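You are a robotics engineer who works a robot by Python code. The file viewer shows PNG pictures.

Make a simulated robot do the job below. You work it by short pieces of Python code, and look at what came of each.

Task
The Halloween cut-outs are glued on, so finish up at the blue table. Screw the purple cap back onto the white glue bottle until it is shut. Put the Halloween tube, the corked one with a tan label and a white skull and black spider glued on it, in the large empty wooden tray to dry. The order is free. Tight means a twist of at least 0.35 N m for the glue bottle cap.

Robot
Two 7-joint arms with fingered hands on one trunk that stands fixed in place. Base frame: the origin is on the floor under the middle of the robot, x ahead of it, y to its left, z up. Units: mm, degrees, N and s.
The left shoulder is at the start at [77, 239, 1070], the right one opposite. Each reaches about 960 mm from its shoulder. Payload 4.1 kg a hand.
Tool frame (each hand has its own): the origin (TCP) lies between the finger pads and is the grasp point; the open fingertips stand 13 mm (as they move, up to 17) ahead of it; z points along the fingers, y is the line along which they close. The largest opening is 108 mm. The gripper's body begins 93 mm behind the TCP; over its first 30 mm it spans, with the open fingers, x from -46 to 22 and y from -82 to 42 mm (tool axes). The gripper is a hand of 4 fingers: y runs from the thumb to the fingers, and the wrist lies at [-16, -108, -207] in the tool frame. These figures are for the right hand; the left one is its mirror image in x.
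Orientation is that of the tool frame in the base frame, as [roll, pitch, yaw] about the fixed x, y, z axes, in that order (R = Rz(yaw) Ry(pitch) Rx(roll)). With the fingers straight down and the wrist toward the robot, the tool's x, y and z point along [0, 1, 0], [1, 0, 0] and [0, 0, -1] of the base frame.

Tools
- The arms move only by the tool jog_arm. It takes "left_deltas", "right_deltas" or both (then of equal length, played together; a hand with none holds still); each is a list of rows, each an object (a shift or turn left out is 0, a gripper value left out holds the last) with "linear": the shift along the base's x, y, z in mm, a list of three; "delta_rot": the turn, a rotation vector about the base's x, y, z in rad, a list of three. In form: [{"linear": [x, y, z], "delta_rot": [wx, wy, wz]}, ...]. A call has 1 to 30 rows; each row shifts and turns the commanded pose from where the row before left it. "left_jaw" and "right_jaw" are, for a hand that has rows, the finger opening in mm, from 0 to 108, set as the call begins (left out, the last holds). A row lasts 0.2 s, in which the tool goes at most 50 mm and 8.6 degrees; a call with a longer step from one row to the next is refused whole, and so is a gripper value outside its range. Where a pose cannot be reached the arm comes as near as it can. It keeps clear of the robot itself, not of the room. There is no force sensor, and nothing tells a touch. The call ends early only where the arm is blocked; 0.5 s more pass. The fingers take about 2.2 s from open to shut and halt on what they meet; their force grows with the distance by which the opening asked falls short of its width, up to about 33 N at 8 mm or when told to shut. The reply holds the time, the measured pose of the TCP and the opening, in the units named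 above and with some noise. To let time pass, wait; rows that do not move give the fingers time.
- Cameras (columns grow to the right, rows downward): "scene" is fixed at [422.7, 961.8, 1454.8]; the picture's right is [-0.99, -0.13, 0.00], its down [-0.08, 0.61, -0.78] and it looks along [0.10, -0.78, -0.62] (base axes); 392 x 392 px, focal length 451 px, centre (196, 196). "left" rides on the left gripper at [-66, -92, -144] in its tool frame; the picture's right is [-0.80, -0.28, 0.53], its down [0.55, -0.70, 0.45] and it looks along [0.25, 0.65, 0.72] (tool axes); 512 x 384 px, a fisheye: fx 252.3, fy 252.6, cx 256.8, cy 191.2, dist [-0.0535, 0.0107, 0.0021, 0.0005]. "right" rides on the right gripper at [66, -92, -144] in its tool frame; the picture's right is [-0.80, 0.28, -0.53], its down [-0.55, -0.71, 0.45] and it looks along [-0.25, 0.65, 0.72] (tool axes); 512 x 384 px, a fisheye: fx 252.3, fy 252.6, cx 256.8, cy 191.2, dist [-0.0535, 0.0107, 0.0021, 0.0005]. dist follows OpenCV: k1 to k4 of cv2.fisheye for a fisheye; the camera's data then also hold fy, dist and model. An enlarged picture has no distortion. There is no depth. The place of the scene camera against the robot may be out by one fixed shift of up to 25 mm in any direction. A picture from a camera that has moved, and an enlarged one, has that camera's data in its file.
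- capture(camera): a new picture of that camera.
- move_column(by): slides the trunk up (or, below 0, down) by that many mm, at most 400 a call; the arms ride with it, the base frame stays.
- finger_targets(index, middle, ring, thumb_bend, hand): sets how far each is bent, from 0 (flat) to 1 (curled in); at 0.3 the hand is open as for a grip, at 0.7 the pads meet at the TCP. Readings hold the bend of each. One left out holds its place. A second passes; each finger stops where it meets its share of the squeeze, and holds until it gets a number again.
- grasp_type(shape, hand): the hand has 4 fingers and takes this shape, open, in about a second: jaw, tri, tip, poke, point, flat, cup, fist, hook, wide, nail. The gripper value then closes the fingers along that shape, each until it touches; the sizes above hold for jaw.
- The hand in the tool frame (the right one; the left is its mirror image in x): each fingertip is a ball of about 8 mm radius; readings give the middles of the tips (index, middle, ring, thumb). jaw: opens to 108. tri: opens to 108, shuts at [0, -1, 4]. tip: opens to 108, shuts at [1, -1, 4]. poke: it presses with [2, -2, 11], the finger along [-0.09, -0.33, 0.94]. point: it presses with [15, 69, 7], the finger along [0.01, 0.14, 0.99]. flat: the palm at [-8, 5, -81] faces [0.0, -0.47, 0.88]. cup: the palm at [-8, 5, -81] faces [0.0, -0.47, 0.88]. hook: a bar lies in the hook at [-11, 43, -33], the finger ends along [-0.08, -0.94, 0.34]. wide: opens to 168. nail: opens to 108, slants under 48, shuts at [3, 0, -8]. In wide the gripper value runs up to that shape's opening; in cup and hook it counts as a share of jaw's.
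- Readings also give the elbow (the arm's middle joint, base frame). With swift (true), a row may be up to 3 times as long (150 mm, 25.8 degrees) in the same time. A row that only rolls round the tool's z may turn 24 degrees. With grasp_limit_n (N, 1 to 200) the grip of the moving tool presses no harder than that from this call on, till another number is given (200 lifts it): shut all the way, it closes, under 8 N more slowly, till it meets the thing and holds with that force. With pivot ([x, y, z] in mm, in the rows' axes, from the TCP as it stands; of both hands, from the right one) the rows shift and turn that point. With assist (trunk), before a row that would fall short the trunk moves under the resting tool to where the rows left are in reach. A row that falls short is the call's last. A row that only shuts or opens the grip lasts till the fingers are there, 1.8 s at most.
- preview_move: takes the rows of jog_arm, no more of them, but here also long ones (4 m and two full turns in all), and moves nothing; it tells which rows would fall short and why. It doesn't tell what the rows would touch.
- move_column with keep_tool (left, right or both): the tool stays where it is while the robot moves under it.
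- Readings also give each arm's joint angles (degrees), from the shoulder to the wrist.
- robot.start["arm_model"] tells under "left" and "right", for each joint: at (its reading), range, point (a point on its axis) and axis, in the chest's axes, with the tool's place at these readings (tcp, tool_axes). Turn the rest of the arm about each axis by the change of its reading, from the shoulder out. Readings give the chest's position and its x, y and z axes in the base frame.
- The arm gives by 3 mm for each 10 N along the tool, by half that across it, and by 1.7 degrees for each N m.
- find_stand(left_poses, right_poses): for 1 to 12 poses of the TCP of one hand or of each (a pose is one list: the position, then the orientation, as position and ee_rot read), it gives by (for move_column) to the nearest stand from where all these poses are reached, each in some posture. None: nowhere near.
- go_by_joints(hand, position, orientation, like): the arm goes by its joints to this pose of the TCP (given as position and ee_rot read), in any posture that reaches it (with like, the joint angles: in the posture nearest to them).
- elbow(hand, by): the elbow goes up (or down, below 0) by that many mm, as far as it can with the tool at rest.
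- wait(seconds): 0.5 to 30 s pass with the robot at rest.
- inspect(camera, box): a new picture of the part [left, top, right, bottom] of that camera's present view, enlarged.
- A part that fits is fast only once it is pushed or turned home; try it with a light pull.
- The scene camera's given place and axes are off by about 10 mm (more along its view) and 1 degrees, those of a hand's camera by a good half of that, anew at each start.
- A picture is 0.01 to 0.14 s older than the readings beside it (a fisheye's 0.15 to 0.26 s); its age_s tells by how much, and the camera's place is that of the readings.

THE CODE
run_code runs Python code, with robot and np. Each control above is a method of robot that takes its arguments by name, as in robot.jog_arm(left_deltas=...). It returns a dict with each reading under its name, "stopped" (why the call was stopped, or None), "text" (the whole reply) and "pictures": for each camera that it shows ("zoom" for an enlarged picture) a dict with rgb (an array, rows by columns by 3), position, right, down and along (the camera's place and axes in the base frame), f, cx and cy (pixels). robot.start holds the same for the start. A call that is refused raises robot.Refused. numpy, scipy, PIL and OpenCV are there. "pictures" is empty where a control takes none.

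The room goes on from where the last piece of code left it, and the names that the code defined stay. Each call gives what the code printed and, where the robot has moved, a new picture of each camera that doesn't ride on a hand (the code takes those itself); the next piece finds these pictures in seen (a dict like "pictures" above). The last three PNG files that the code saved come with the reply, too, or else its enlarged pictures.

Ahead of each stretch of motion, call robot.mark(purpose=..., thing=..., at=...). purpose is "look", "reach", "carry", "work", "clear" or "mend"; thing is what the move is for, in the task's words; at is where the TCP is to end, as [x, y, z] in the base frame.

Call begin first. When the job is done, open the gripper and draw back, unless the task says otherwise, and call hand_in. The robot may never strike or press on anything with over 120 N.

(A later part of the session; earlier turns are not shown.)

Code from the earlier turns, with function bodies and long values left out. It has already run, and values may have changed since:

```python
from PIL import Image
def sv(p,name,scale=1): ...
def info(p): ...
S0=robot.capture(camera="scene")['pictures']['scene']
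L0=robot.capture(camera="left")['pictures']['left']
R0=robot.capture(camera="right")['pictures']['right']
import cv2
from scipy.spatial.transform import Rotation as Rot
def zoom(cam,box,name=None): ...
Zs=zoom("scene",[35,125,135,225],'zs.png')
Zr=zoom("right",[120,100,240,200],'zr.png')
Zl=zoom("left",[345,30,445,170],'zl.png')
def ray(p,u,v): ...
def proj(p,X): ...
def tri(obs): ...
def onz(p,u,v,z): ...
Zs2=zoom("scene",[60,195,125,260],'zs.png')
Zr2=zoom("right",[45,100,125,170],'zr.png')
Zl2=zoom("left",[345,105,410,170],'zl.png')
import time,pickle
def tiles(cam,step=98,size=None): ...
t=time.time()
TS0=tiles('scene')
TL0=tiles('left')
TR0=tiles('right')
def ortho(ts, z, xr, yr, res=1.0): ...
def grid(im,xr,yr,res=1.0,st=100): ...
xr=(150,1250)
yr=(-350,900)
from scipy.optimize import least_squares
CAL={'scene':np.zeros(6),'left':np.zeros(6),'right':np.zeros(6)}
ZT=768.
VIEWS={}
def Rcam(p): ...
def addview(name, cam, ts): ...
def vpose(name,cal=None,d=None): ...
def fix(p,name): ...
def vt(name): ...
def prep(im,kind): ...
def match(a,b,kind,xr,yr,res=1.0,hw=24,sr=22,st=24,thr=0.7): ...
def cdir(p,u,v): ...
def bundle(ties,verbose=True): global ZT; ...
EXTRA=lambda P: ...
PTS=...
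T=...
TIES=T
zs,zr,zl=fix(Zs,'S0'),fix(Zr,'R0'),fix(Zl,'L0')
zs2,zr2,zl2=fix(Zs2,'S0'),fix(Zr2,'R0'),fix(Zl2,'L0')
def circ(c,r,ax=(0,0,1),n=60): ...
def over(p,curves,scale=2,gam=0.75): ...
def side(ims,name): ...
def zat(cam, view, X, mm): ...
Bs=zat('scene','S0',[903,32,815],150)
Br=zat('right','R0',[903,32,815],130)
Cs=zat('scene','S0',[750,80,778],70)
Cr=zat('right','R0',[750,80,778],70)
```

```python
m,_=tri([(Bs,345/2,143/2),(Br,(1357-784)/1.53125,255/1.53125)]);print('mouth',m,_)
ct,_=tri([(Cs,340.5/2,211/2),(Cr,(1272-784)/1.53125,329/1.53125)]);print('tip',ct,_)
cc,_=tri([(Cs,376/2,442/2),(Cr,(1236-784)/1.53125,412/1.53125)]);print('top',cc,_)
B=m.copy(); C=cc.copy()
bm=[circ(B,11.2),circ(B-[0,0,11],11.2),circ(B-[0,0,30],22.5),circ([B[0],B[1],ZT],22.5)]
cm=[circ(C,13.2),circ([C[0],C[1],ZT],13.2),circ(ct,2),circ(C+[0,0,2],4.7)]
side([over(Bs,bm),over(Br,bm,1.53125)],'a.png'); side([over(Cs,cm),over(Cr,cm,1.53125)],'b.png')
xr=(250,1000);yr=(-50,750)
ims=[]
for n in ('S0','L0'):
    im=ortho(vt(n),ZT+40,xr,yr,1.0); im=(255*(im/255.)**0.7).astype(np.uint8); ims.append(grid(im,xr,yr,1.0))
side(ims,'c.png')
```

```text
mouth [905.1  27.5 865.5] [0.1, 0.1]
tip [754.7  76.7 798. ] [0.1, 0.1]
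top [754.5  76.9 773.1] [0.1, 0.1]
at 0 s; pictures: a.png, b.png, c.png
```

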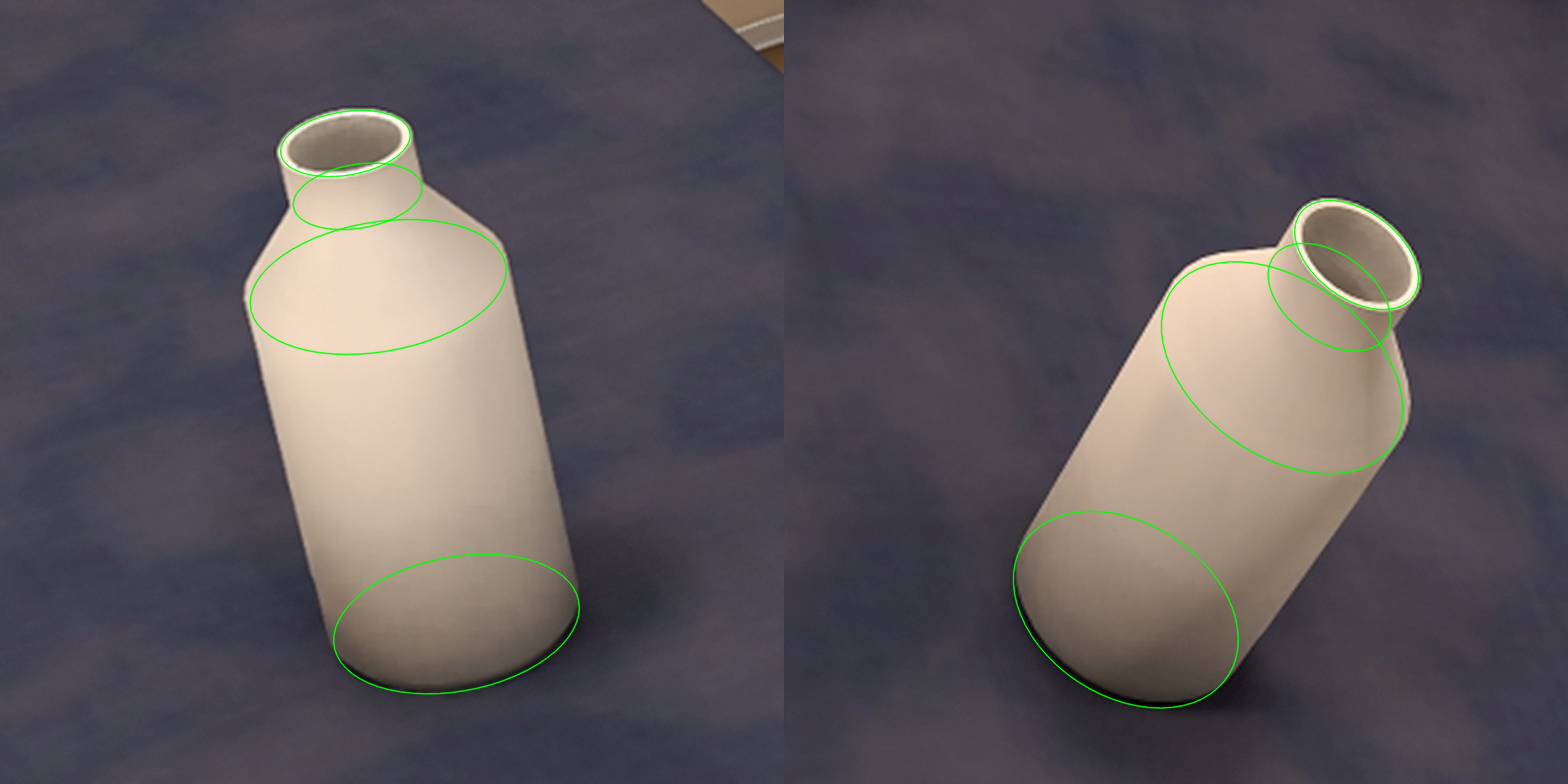

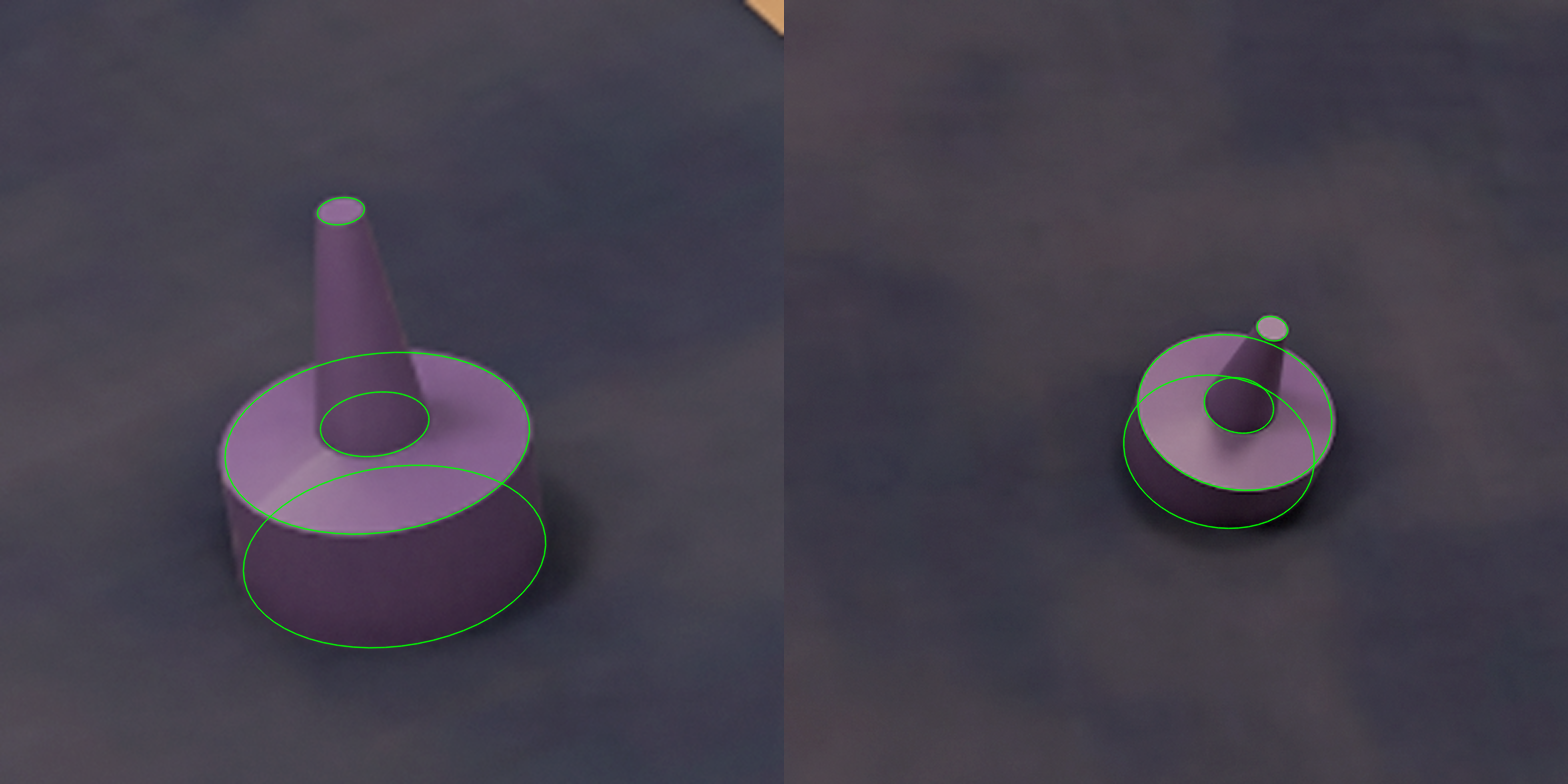

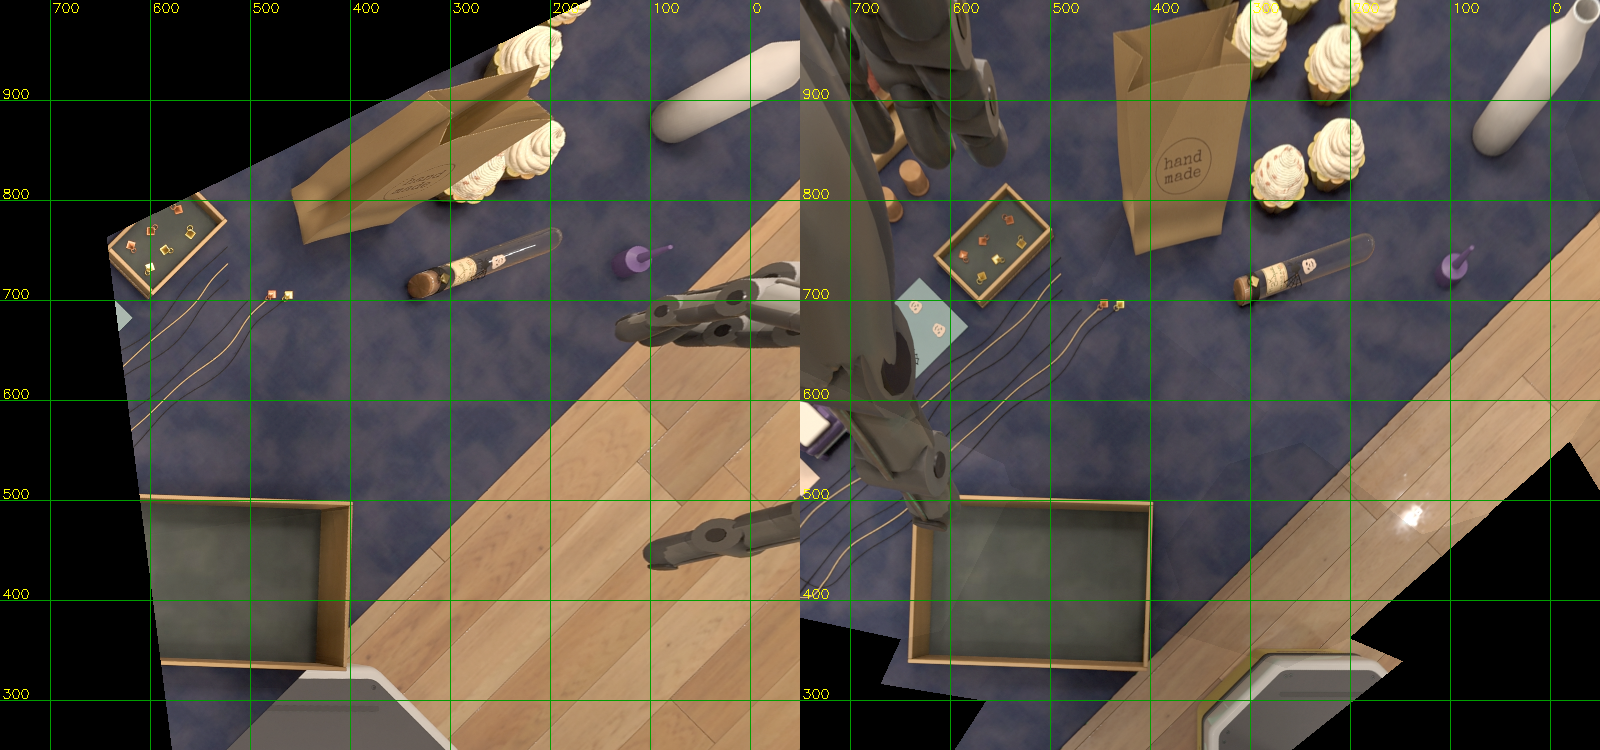

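```python
AM=robot.start['arm_model']
CH0=np.array(robot.start['chest position']); CHR=np.array(robot.start['chest axes']).T
def _rot(a,t):
    K=np.array([[0,-a[2],a[1]],[a[2],0,-a[0]],[-a[1],a[0],0]]); return np.eye(3)+np.sin(t)*K+(1-np.cos(t))*K@K
def fk(h,q,col=0,full=False):
    m=AM[h]; R=np.eye(3); t=np.zeros(3); pts=[];axs=[]
    for i in range(7):
        a=np.array(m['axis'][i]);a=a/np.linalg.norm(a);p=np.array(m['point'][i])
        pts.append(R@p+t);axs.append(R@a)
        Ri=_rot(a,np.radians(q[i]-m['at'][i])); t=R@(p-Ri@p)+t; R=R@Ri
    ch=CH0+[0,0,col]
    P=CHR@(R@np.array(m['tcp'])+t)+ch; Rt=CHR@R@np.array(m['tool_axes']).T
    if full: return P,Rt,np.array(pts)@CHR.T+ch,np.array(axs)@CHR.T
    return P,Rt
def ik(h,P,R,q0,col=0,margin=3,it=60):
    rg=np.array(AM[h]['range']); lo,hi=rg[:,0]+margin,rg[:,1]-margin; q=np.clip(np.array(q0,float),lo,hi)
    for k in range(it):
        p,r,pts,axs=fk(h,q,col,True)
        e=np.concatenate([P-p,200*Rot.from_matrix(R@r.T).as_rotvec()])
        if np.linalg.norm(e)<0.3: break
        J=np.concatenate([np.cross(axs,p-pts),200*axs],1).T
        act=np.ones(7,bool)
        for _ in range(3):
            Ja=J*act; dq=np.degrees(Ja.T@np.linalg.solve(Ja@Ja.T+100*np.eye(6),e))
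            bad=((q<=lo)&(dq<0))|((q>=hi)&(dq>0))
            if not bad.any(): break
            act&=~bad
        dq*=min(1,15/max(np.abs(dq).max(),1e-9)); q=np.clip(q+dq,lo,hi)
    return q,np.linalg.norm(e)
def Rdown(a):
    # fingers straight down, tool y (thumb->fingers) at heading a
    a=np.radians(a); y=np.array([np.cos(a),np.sin(a),0]); z=np.array([0,0,-1.]); return np.stack([np.cross(y,z),y,z],1)
def eul(R): return Rot.from_matrix(R).as_euler('xyz',degrees=True)
QL=np.array(AM['left']['at']);QR=np.array(AM['right']['at'])
print(fk('left',QL),fk('right',QR)[0])
rng=np.random.default_rng(0)
def anyik(h,P,R,col,n=8):
    rg=np.array(AM[h]['range'])
    for i in range(n):
        q,e=ik(h,P,R,(QL if h=='left' else QR) if i==0 else rng.uniform(rg[:,0],rg[:,1]),col,it=40)
        if e<1: return q
t=time.time()
for h in('left','right'):
  for col in(-150,0,150):
    print(h,col,[a for a in range(-150,151,15) if anyik(h,np.array([905,27,866.]),Rdown(a),col,4) is not None])
print(time.time()-t)
```

```text
(array([ 491.44149,  465.94973, 1102.19545]), array([[-9.93000000e-04,  1.00002045e+00,  2.39920000e-03],
       [ 1.00000276e+00,  9.08850000e-04,  5.02360000e-04],
       [ 5.02100000e-04,  2.39925000e-03, -1.00002365e+00]])) [ 596.89314  -56.07546 1057.70955]
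left -150 []
left 0 []
left 150 []
right -150 []
right 0 []
right 150 []
16.280714750289917
at 0 s; pictures: none, as the robot has not moved
```

```python
for a in (0,-20,-45):
    r=robot.find_stand(left_poses=[[905,27,872]+list(eul(Rdown(a)))]); print(a,r['text'])
def sweep(h,P,a0,q0,col,step,lim=360):
    q,e=ik(h,P,Rdown(a0),q0,col)
    if e>1: return None,None
    a=a0
    while abs(a-a0)<lim:
        q2,e=ik(h,P,Rdown(a+step),q,col,it=25)
        if e>1: break
        q=q2;a+=step
    return a,q
t=time.time()
for col in(-100,0,100,200):
  for P in ([800,100],[750,100],[700,150],[650,200],[600,250],[560,300]):
    P=np.array(P+[872.])
    hi,qh=sweep('left',P,-20,QL,col,10); lo,ql=sweep('left',P,-20,QL,col,-10)
    print(col,P,hi,lo,None if qh is None else qh.round(),None if ql is None else ql.round())
print(time.time()-t)
```

```text
0 by: None
-20 by: None
-45 by: None
-100 [800. 100. 872.] 80 -80 [  96.   12.  -72.   35.   59. -112.  115.] [ 86.  29. -42.  45.  95. -86. -47.]
-100 [750. 100. 872.] 110 -110 [ 109.    4. -127.   22.  125. -112.  136.] [  88.   27.  -41.   40.  103. -103.  -72.]
-100 [700. 150. 872.] 140 -140 [ 115.   15. -134.   41.  148. -112.  167.] [  93.   34.  -64.   45.  126. -112.  -98.]
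-100 [650. 200. 872.] 140 -210 [ 125.   24. -141.   68.  152.  -98.  169.] [ 113.   36. -112.   67.  136. -111. -168.]
-100 [600. 250. 872.] 130 -220 [ 131.   36. -139.   91.  141.  -89.  169.] [ 110.   50. -101.   90.  126. -112. -165.]
-100 [560. 300. 872.] 130 -220 [ 136.   42. -144.  102.  138.  -84.  169.] [ 109.   60. -100.  101.  124. -112. -163.]
0 [800. 100. 872.] 80 -90 [  84.    6.  -54.   34.   34. -111.  113.] [ 84.  22. -45.  31.  98. -86. -67.]
0 [750. 100. 872.] 110 -120 [  97.   10.  -97.   36.   95. -112.  150.] [  88.   17.  -45.   21.  100. -103.  -95.]
0 [700. 150. 872.] 140 -160 [ 109.   12. -137.   44.  148. -102.  169.] [  93.   25.  -84.   35.  130. -112. -127.]
0 [650. 200. 872.] 130 -220 [ 119.   24. -138.   76.  142.  -86.  169.] [  97.   38.  -94.   76.  116. -112. -165.]
0 [600. 250. 872.] 90 -230 [  89.   55.  -87.  114.   86. -112.  166.] [  93.   50.  -90.   97.  109. -112. -166.]
0 [560. 300. 872.] 110 -230 [ 128.   41. -144.  114.  119.  -69.  169.] [  91.   59.  -88.  108.  108. -112. -164.]
100 [800. 100. 872.] 80 -80 [ 80.  -2. -55.  18.  31. -97. 113.] [ 73.  25. -50.  43.  96. -72. -57.]
100 [750. 100. 872.] 100 -110 [  81.    9.  -76.   42.   63. -112.  145.] [ 76.  22. -51.  37. 104. -89. -84.]
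100 [700. 150. 872.] 140 -160 [ 100.    8. -139.   38.  147.  -97.  169.] [  82.   18.  -66.   27.  107. -112. -132.]
100 [650. 200. 872.] 90 -220 [  77.   40.  -83.   97.   72. -112.  162.] [  83.   34.  -86.   74.  102. -112. -164.]
100 [600. 250. 872.] 90 -230 [  75.   50.  -84.  111.   73. -112.  166.] [  79.   46.  -84.   95.   97. -112. -164.]
100 [560. 300. 872.] 90 -230 [  71.   59.  -82.  121.   70. -112.  167.] [  75.   55.  -82.  106.   96. -112. -163.]
200 [800. 100. 872.] 70 -70 [ 75.  -1. -83.  19.  53. -82. 113.] [ 67.  21. -54.  40.  94. -59. -53.]
200 [750. 100. 872.] 90 -100 [  68.   -4.  -43.   24.   16. -101.  125.] [ 70.  19. -55.  32. 104. -76. -84.]
200 [700. 150. 872.] 130 -130 [  73.   -6.   -8.    9.   -0. -109.  151.] [  70.   22.  -59.   36.  106.  -93. -107.]
200 [650. 200. 872.] 170 -220 [  76.  -10.   92.   25.  -82. -112.  167.] [  70.   27.  -78.   65.   87. -112. -168.]
200 [600. 250. 872.] 110 -230 [  39.  -19.   20.   72.  -62. -112.   97.] [  66.   40.  -79.   88.   83. -112. -167.]
200 [560. 300. 872.] 120 -230 [  38.  -20.   29.   79.  -68. -112.   96.] [  61.   48.  -77.   99.   82. -112. -166.]
4.472103834152222
at 0 s; pictures: scene
```

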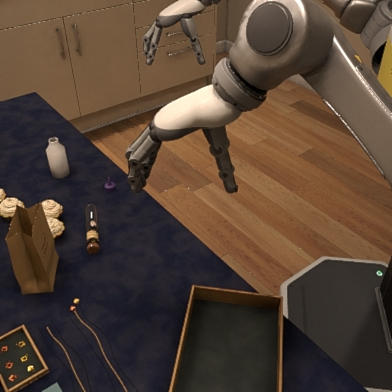

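```python
s0,l0,r0=fix(S0,'S0'),fix(L0,'L0'),fix(R0,'R0')
print('bag top corners',tri([(l0,553/2,252/2),(r0,93/2,80/2)]),tri([(l0,611/2,196/2),(r0,187/2,82/2)]))
print('bag foot',onz(r0,147/2,214/2,ZT).round(),onz(r0,173/2,183/2,ZT).round(),onz(r0,91/2,190/2,ZT).round())
print('cupcakes',tri([(zr2,370,150),(zl2,45,165)]),tri([(zl2,131,28),(r0,256/2,207/2)]))
Ts=zat('scene','S0',[420,420,780],260); Tl=zat('left','L0',[420,520,780],300)
A_=np.array([727,305.4,774.3]);E_=np.array([772.9,173.6,774.0]);ax=(E_-A_)/np.linalg.norm(E_-A_)
tm=[circ(A_+(E_-A_)*s,12,ax) for s in (0,.35,.68,1)]
side([over(zs2,tm,1.5),over(zr2,tm,1.15),over(zl2,tm,1.15)],'a.png')
tr=lambda z:np.array([[335,404,z],[495,401,z],[502,633,z],[342,636,z],[335,404,z]],float)
side([over(Ts,[tr(ZT+4),tr(800)]),over(Tl,[tr(ZT+4),tr(800)],1.53125)],'b.png')
```

```text
bag top corners (array([791.1, 421.2, 919.3]), [14.8, 14.8]) (array([849.5, 335.6, 909.6]), [0.1, 0.1])
bag foot [800. 325. 761.] [858. 340. 761.] [777. 415. 761.]
cupcakes (array([830.2, 264.9, 804.9]), [1.2, 1.2]) (array([856.1, 205.3, 813. ]), [0.7, 0.7])
Traceback (most recent call last):
  File "code10", line 6, in <module>
    Ts=zat('scene','S0',[420,420,780],260); Tl=zat('left','L0',[420,520,780],300)
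                                               ~~~^^^^^^^^^^^^^^^^^^^^^^^^^^^^^^^
  File "code6", line 27, in zat
    return fix(zoom(cam,[int(uv[0]-h),int(uv[1]-h),int(uv[0]-h)+int(2*h),int(uv[1]-h)+int(2*h)]),view)
               ~~~~^^^^^^^^^^^^^^^^^^^^^^^^^^^^^^^^^^^^^^^^^^^^^^^^^^^^^^^^^^^^^^^^^^^^^^^^^^^^^
  File "code2", line 5, in zoom
    p=robot.inspect(camera=cam,box=box)['pictures']['zoom']
      ~~~~~~~~~~~~~^^^^^^^^^^^^^^^^^^^^
Refused: 413 is not a number from 0 to 384
at 0 s; pictures: 080_zoom.png
```

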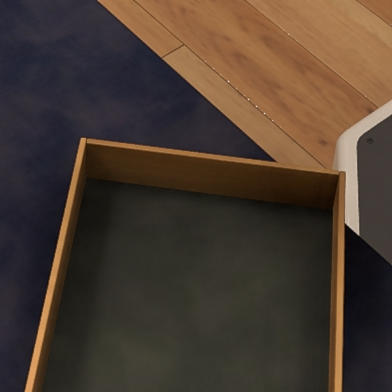

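```python
def zat(cam,view,X,mm):
    p=fix(robot.capture(camera=cam)['pictures'][cam],view)
    H,W=p['rgb'].shape[:2]
    uv=proj(p,X); s=int(min(max(mm*p['f']/np.linalg.norm(np.array(X)-p['position']),12),H))
    l=int(np.clip(uv[0]-s/2,0,W-s)); t=int(np.clip(uv[1]-s/2,0,H-s))
    return fix(zoom(cam,[l,t,l+s,t+s]),view)
Tl=zat('left','L0',[420,520,780],300)
A_=np.array([727,305.4,774.3]);E_=np.array([772.9,173.6,774.0]);ax=(E_-A_)/np.linalg.norm(E_-A_)
tm=[circ(A_+(E_-A_)*s,12,ax) for s in (0,.35,.68,1)]
side([over(zs2,tm,1.5),over(zr2,tm,1.15),over(zl2,tm,1.15)],'a.png')
tr=lambda z:np.array([[335,404,z],[495,401,z],[502,633,z],[342,636,z],[335,404,z]],float)
side([over(Ts,[tr(ZT+4),tr(800)]),over(Tl,[tr(ZT+4),tr(800)],1.53125)],'b.png')
```

```text
at 0 s; pictures: a.png, b.png
```

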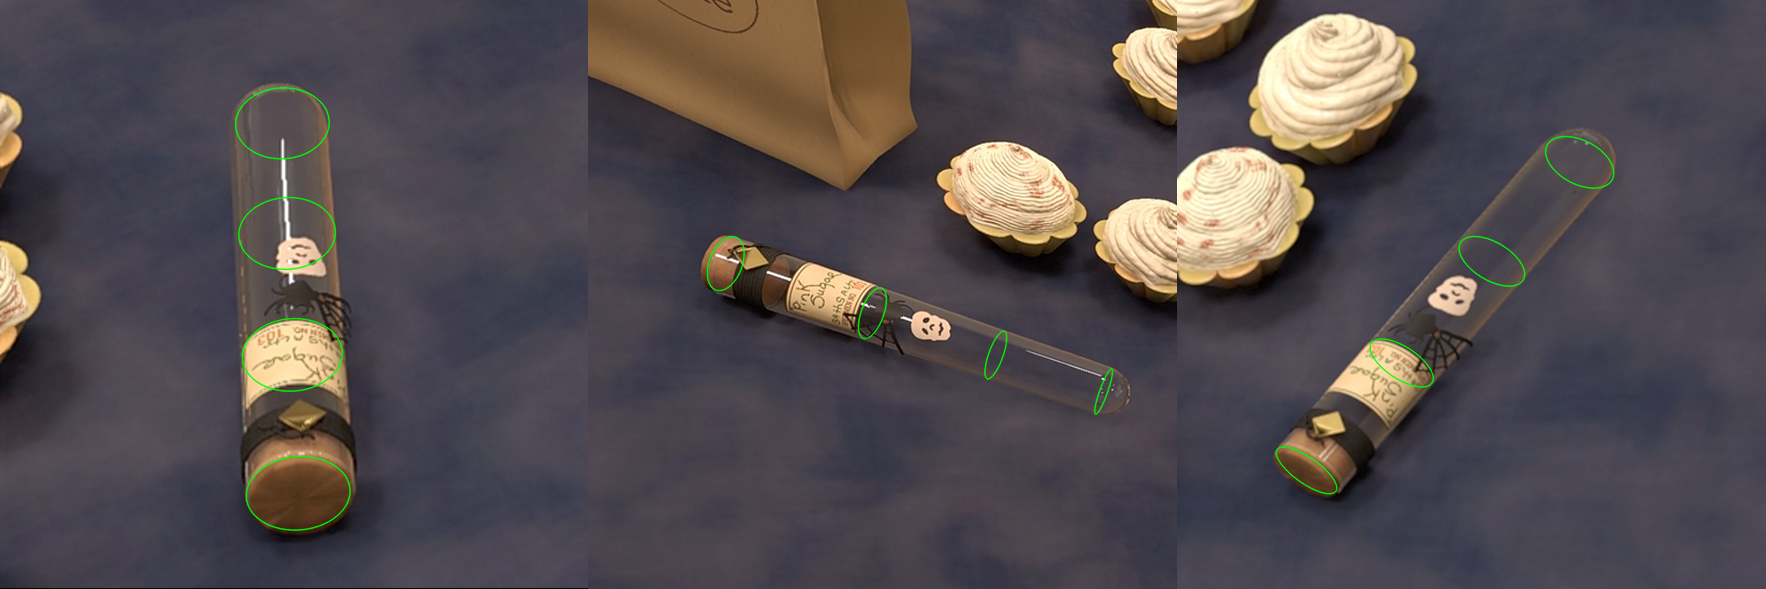

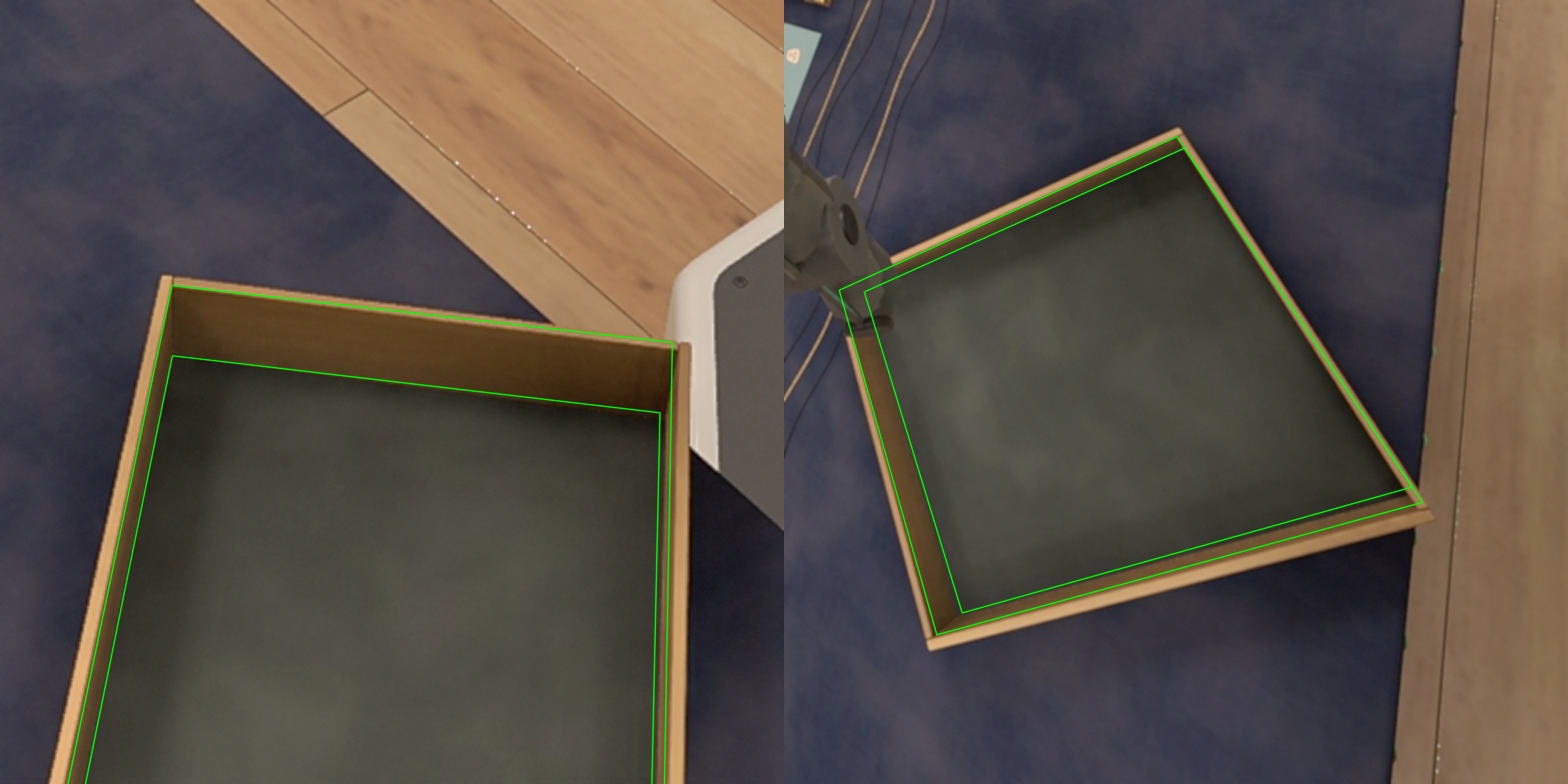

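```python
from scipy.interpolate import BSpline
ST=robot.start
def meas(h,r=None):
    r=r or ST; return np.array(r[h+'_position'],float),Rot.from_euler('xyz',r[h+'_ee_rot'],degrees=True).as_matrix()
CMD={h:meas(h) for h in('left','right')}
def bez(ctrl,s):
    c=np.array(ctrl,float)[None].repeat(len(s),0); s=np.asarray(s)[:,None,None]
    while c.shape[1]>1: c=c[:,:-1]*(1-s)+c[:,1:]*s
    return c[:,0]
def ease(n,a=0.25):
    # trapezoid speed
    t=(np.arange(n)+.5)/n; v=np.minimum(1,np.minimum(t,1-t)/a); return np.concatenate([[0],np.cumsum(v)/v.sum()])
def path(h,ctrl,R1,n=None,vmax=38,wmax=7,rspan=(0,1),start=None):
    P0,R0_=start or CMD[h]; ctrl=[P0]+[np.array(c,float) for c in ctrl]
    u=np.linspace(0,1,400); pts=bez(ctrl,u); L=np.concatenate([[0],np.cumsum(np.linalg.norm(np.diff(pts,axis=0),axis=1))])+1e-6*u
    rv=Rot.from_matrix(R1@R0_.T).as_rotvec()
    if n is None: n=int(np.ceil(max(L[-1]/vmax,np.degrees(np.linalg.norm(rv))/wmax/(rspan[1]-rspan[0]),1.4)/0.75))
    s=ease(n); P=bez(ctrl,np.interp(s*L[-1],L,u)); w=np.clip((s-rspan[0])/(rspan[1]-rspan[0]),0,1)
    return [(P[i],Rot.from_rotvec(rv*w[i]).as_matrix()@R0_) for i in range(1,n+1)]
def rows(h,poses):
    P,R=CMD[h]; out=[]
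    for p,r in poses:
        out.append({'linear':[float(x) for x in p-P],'delta_rot':[float(x) for x in Rot.from_matrix(r@R.T).as_rotvec()]}); P,R=p,r
    return out
def show(r,hs=('left','right')):
    print('t',r['clock'],'stopped',r['stopped'])
    for h in hs:
        P,R=meas(h,r)
        print(h,P,r[h+'_ee_rot'],'w',r[h+'_grip_width'],'err',(P-CMD[h][0]).round(1),np.degrees(Rot.from_matrix(R@CMD[h][1].T).as_rotvec()).round(2),'q',r[h+'_joint angles'])
def go(left=None,right=None,preview=False,quiet=False,**kw):
    global ST
    n=max(len(left or []),len(right or [])); a={}
    for h,ps in(('left',left),('right',right)):
        if ps: a[h+'_deltas']=rows(h,list(ps)+[ps[-1]]*(n-len(ps)))
    if preview:
        r=robot.preview_move(**a); print(r['text']); return r
    r=robot.jog_arm(**a,**kw); ST=r
    for h,ps in(('left',left),('right',right)):
        if ps: CMD[h]=ps[-1]
    if not quiet: show(r,[h for h,ps in(('left',left),('right',right)) if ps])
    return r
G_T=np.array([758.5,215,779.]); R_T=Rdown(19.2)
pl=path('left',[[700,250,1050],[758.5,215,960],[758.5,215,850]],R_T,rspan=(0,.8))
print(len(pl)); go(left=pl,preview=True)
robot.mark(purpose='reach',thing='Halloween tube',at=G_T.tolist())
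r=robot.grasp_type(shape='tri',hand='left'); print(r['left_fingertips'],r['left_bend'])
r=go(left=pl,left_jaw=52); print(r['text'])
```

```text
17
every row is in reach
left fingertips at the last pose, as now bent (base frame): [[817.0, 225.0, 847.0], [812.0, 243.0, 847.0], [806.0, 260.0, 851.0], [697.0, 200.0, 848.0]]
[[-10.2, 60.9, 4.6], [9.4, 62.3, 4.0], [27.2, -7.9, -57.3], [8.2, -61.0, 1.8]] [0.3, 0.3, 0.94, 0.31]
t 5.4 stopped None
left [756.3 214.2 849.5] [180.0, -0.1, 109.2] w 52.2 err [-2.2 -0.8 -0.5] [ 0.09  0.03 -0.  ] q [61.5, 44.4, -53.5, 97.1, 38.7, -90.1, 75.4]
clock: 5.4
left_position: [756.3, 214.2, 849.5]
left_ee_rot: [180.0, -0.1, 109.2]
left_grip_width: 52.2
left_shape: tri
left_bend: [0.51, 0.51, 0.95, 0.5]
left_fingertips: [[-9.0, 32.6, 4.0], [10.2, 32.5, 4.3], [27.3, -7.2, -58.9], [3.6, -34.8, 2.7]]
left_joint angles: [61.5, 44.4, -53.5, 97.1, 38.7, -90.1, 75.4]
left_elbow: [407.6, 425.2, 981.1]
right_position: [601.2, -55.5, 1056.0]
right_ee_rot: [-179.9, 0.1, 90.0]
right_grip_width: 107.7
right_shape: jaw
right_bend: [0.3, 0.3, 0.3, 0.3]
right_fingertips: [[9.0, 60.3, 4.7], [-9.5, 62.1, 4.2], [-27.8, 62.2, 0.3], [-7.9, -60.9, 2.1]]
right_joint angles: [104.3, 52.6, -70.4, 99.6, -101.6, 86.1, -109.8]
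right_elbow: [408.3, -394.0, 1239.0]
left joints allow a turn about the tool's z of: [130.0, -110.0]
trunk travel left (down, up): [-575.0, 365.0]
chest position: [4.6, 0.3, 1068.3]
chest axes: [[1.0, 0.0, -0.0048], [0.0, 1.0, -0.0004], [0.0048, 0.0004, 1.0]]
at 5 s; pictures: scene
```

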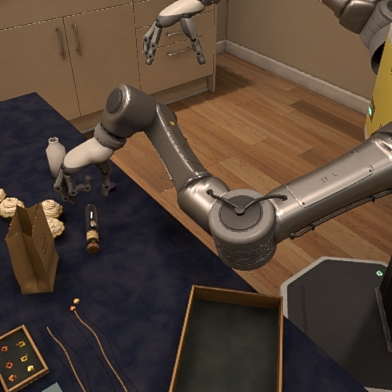

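```python
for i in range(3):
    r=robot.capture(camera='left'); print({k:r[k] for k in r if k in('clock','left_position','left_ee_rot','right_position')}, r['pictures']['left']['position'])
L1=r['pictures']['left']
def tiles(cam,step=128):
    return [zoom(cam,[x,y,x+step,y+step]) for y in range(0,384,step) for x in range(0,512,step)]
TL1=tiles('left'); addview('L1','left',TL1)
TR1=tiles('right'); addview('R1','right',TR1); print(VIEWS['R0']['pos'],VIEWS['R1']['pos'])
for it in range(2):
    T=[]
    for a,b in (('L1','S0'),('L1','R0'),('L1','L0'),('R1','S0')):
        T+=match(a,b,'table',(400,1200),(-200,600),1.0,sr=14 if it==0 else 6)
    T+=match('L1','R0','floor',(200,1400),(-900,400),2.0,sr=16,thr=0.6)
    T+=match('L1','S0','floor',(200,1400),(-900,400),2.0,sr=16,thr=0.6)
    bundle(TIES+T,verbose=it==1)
TIES+=T
sv(L1,'l1.png',2)
```

```text
{} [691.  122.  993.9]
{} [691.  122.  993.9]
{} [691.  122.  993.9]
L1 [0. 0. 0.]
R1 [0. 0. 0.]
[ 510.    10.  1200.5] [ 509.2    9.9 1199.4]
L1 S0 table 162 [-0.8  -0.07  0.  ] [1.71 1.51 0.  ]
L1 R0 table 163 [-2.31  0.53  0.  ] [1.79 1.35 0.  ]
L1 L0 table 207 [-1.81  0.17  0.  ] [2.05 1.47 0.  ]
R1 S0 table 116 [ 1.31 -0.59  0.  ] [0.37 0.44 0.  ]
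L1 R0 floor 29 [-2.07  0.38  0.  ] [0.98 1.02 0.  ]
L1 S0 floor 0 None None
L1 S0 table 151 [0.01 0.01 0.  ] [0.22 0.3  0.  ]
L1 R0 table 159 [0.01 0.02 0.  ] [0.35 0.65 0.  ]
L1 L0 table 200 [0.01 0.01 0.  ] [0.27 0.34 0.  ]
R1 S0 table 110 [ 0.03 -0.    0.  ] [0.22 0.33 0.  ]
L1 R0 floor 27 [-0.03 -0.06  0.  ] [0.93 1.02 0.  ]
L1 S0 floor 0 None None
scene [ 1.84 -7.94  0.58 -0.14  0.1   0.27] sd [1.89 1.89 2.37 0.01 0.1  0.08]
left [-0.7   1.12  1.36 -0.03 -0.23  0.2 ] sd [1.51 2.   2.38 0.09 0.08 0.1 ]
right [-4.67 -1.29 13.82 -0.02  0.72 -0.31] sd [2.39 1.61 2.57 0.09 0.08 0.11]
ZT 758.4 1.2
{('S0', 'L0', 'table'): np.float64(0.16), ('S0', 'R0', 'table'): np.float64(0.16), ('S0', 'R0', 'floor'): np.float64(0.28), ('L0', 'R0', 'table'): np.float64(0.24), ('L0', 'R0', 'floor'): np.float64(0.33), ('L1', 'S0', 'table'): np.float64(0.19), ('L1', 'R0', 'table'): np.float64(0.2), ('L1', 'L0', 'table'): np.float64(0.23), ('R1', 'S0', 'table'): np.float64(0.19), ('L1', 'R0', 'floor'): np.float64(0.34)}
L0 [-0.17 -0.39 -0.31  0.03 -0.04 -0.03]
R0 [-0.34  0.34 -0.01  0.01 -0.   -0.01]
L1 [ 0.16  0.4   0.32 -0.03  0.04  0.04]
R1 [ 0.28 -0.35  0.09 -0.01  0.03 -0.01]
at 5 s; pictures: l1.png
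```

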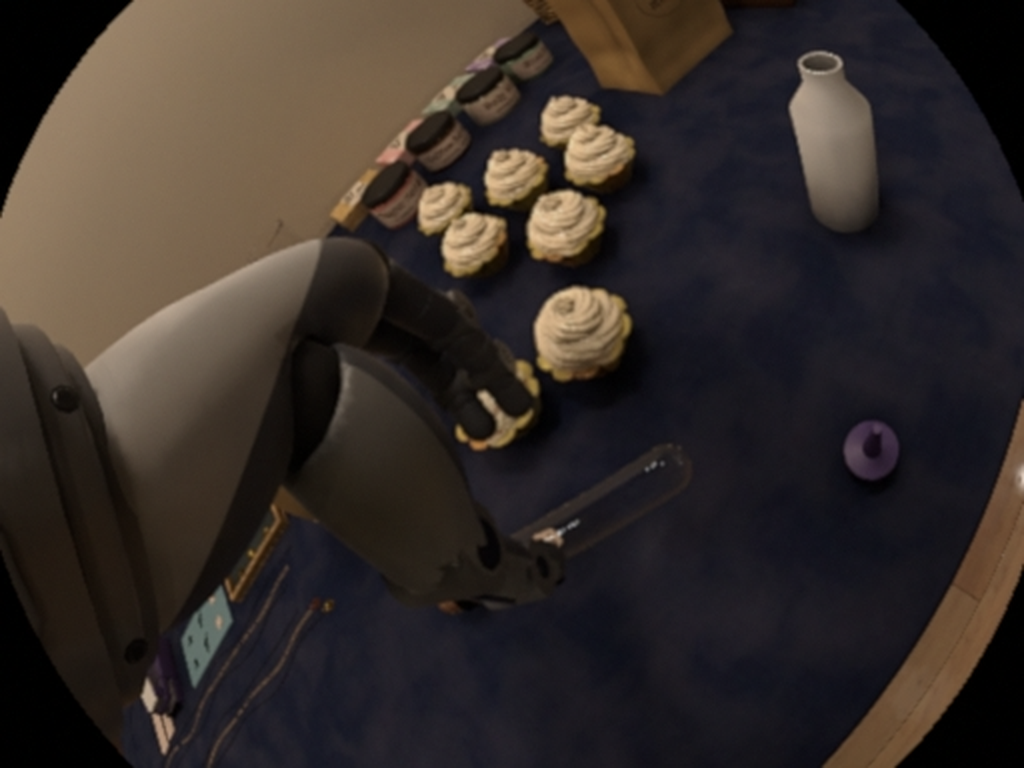

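```python
def tips(h,r=None):
    r=r or ST; P,R=meas(h,r); return np.array(r[h+'_fingertips'])@R.T+P
def balls(p,T,rad=8): return [circ(t,rad,t-p['position']) for t in T]
Tp=tips('left'); c=Tp[[0,1,3]].mean(0)
a=zat('scene','S0',c,130); b=zat('right','R1',c,130); d=zat('left','L1',c,120)
side([over(a,balls(a,Tp),2),over(b,balls(b,Tp),1.53125)],'a.png')
Tq=tips('right'); e=zat('right','R1',Tq.mean(0),190)
side([over(d,balls(d,Tp),1.53125),over(e,balls(e,Tq),1.53125)],'b.png')
def remeasure():
    zs,zr,zl=fix(Zs,'S0'),fix(Zr,'R0'),fix(Zl,'L0')
remeasure=None
print([k for k in Zs], Zs['position'])
RAW=dict(Bs=Bs,Br=Br,Cs=Cs,Cr=Cr)
def objs():
    global B,CT,C,A_,E_
    f=fix
    B=tri([(f(Bs,'S0'),345/2,143/2),(f(Br,'R0'),(1357-784)/1.53125,255/1.53125)])[0]
    CT=tri([(f(Cs,'S0'),340.5/2,211/2),(f(Cr,'R0'),(1272-784)/1.53125,329/1.53125)])[0]
    C=tri([(f(Cs,'S0'),376/2,442/2),(f(Cr,'R0'),(1236-784)/1.53125,412/1.53125)])[0]
    A_=tri([(f(Zs2,'S0'),200,330),(f(Zl2,'L0'),112,408)])[0]
    E_=tri([(f(Zs2,'S0'),187,80),(f(Zr2,'R0'),449,339),(f(Zl2,'L0'),350,142)])[0]
    print('mouth',B,'captip',CT,'captop',C,'cork',A_,'end',E_,'ZT',round(ZT,1))
objs()
```

```text
['position', 'right', 'down', 'along', 'f', 'cx', 'cy', 'age_s', 'rgb'] [ 422.7  961.8 1454.8]
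mouth [907.1  30.  863. ] captip [757.   79.  795.7] captop [756.9  79.3 770.9] cork [729.4 307.  772. ] end [775.3 175.7 772.5] ZT 758.4
at 5 s; pictures: a.png, b.png
```

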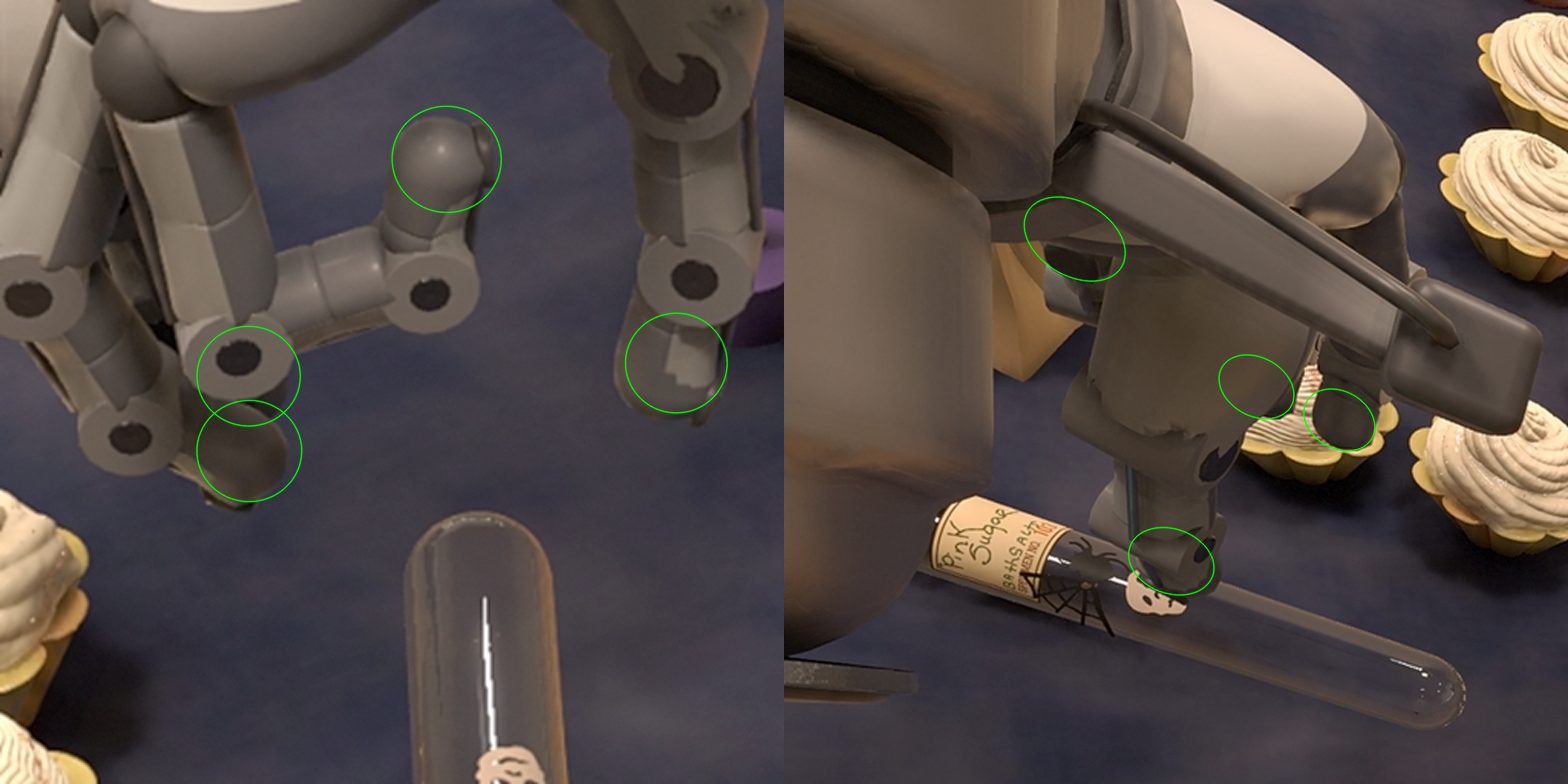

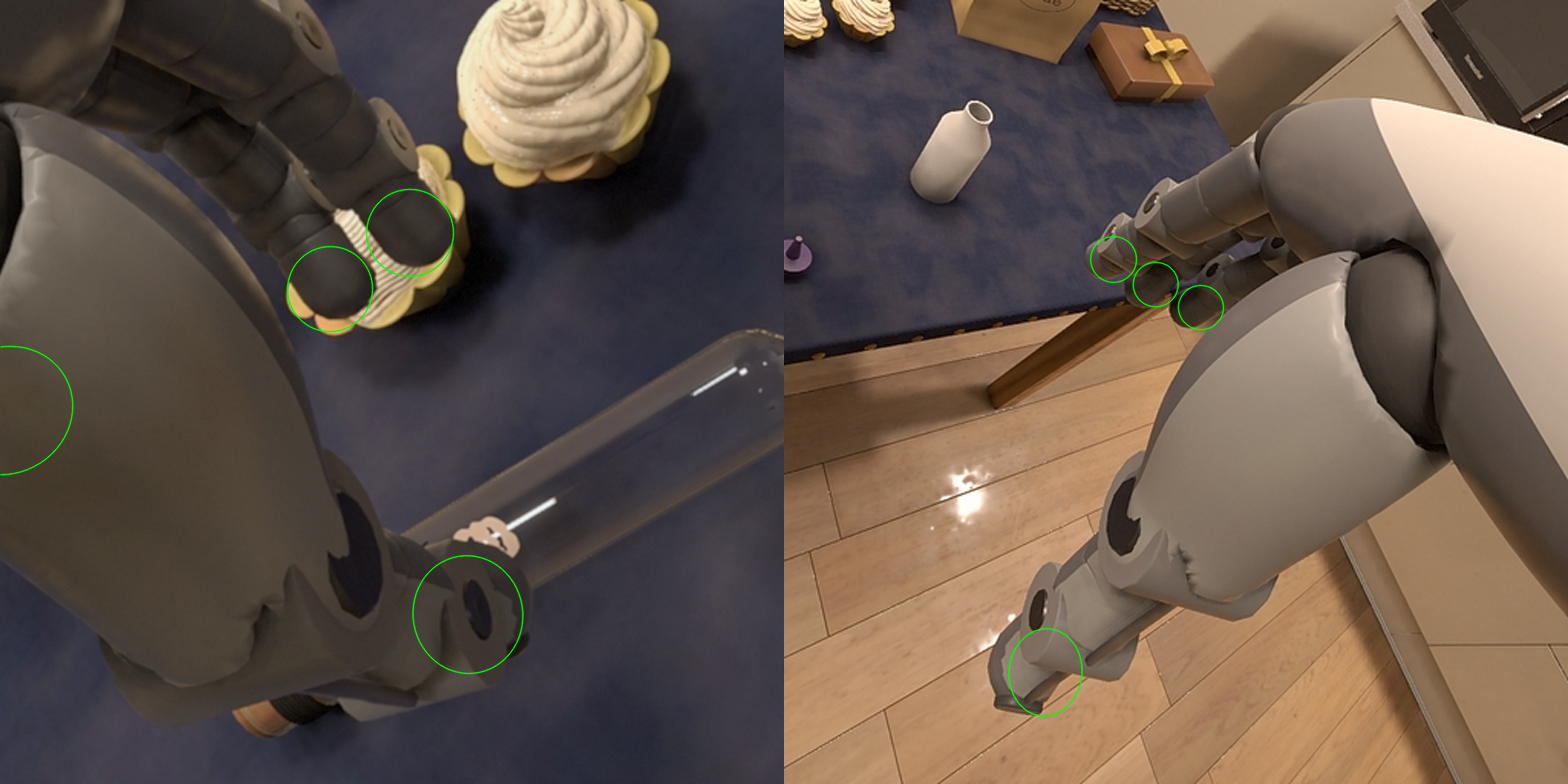

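```python
CMD['left']=(CMD['left'][0]+np.array([-1.7,-0.7,-0.4]),CMD['left'][1])
G_T=np.array([760.5,216.5,774.5])
r=go(left=path('left',[[760.5,216.5,820],G_T],R_T,vmax=22))
r=go(left=[CMD['left']],left_jaw=0,grasp_limit_n=10); print(r['left_fingertips'],r['left_bend'])
Tp=tips('left')
a=zat('scene','S0',G_T,170); b=zat('right','R1',G_T,170)
side([over(a,balls(a,Tp),2),over(b,balls(b,Tp),1.53125)],'a.png')
L2=robot.capture(camera='left')['pictures']['left']; sv(L2,'l2.png',2)
```

```text
t 6.8 stopped None
left [760.2 215.7 775. ] [180.0, -0.1, 109.2] w 52.2 err [-0.3 -0.8  0.5] [ 0.09  0.03 -0.  ] q [56.7, 42.3, -57.0, 93.1, 33.5, -83.2, 76.8]
t 8.5 stopped None
left [760.3 215.8 775.2] [180.0, -0.1, 109.2] w 22.1 err [-0.2 -0.7  0.7] [ 0.09  0.03 -0.  ] q [56.7, 42.3, -57.0, 93.1, 33.5, -83.2, 76.9]
[[-8.8, 15.3, 4.0], [9.7, 14.8, 4.4], [26.8, -7.2, -60.9], [1.0, -22.0, 2.0]] [0.64, 0.65, 0.96, 0.59]
at 8 s; pictures: scene, a.png, l2.png
```

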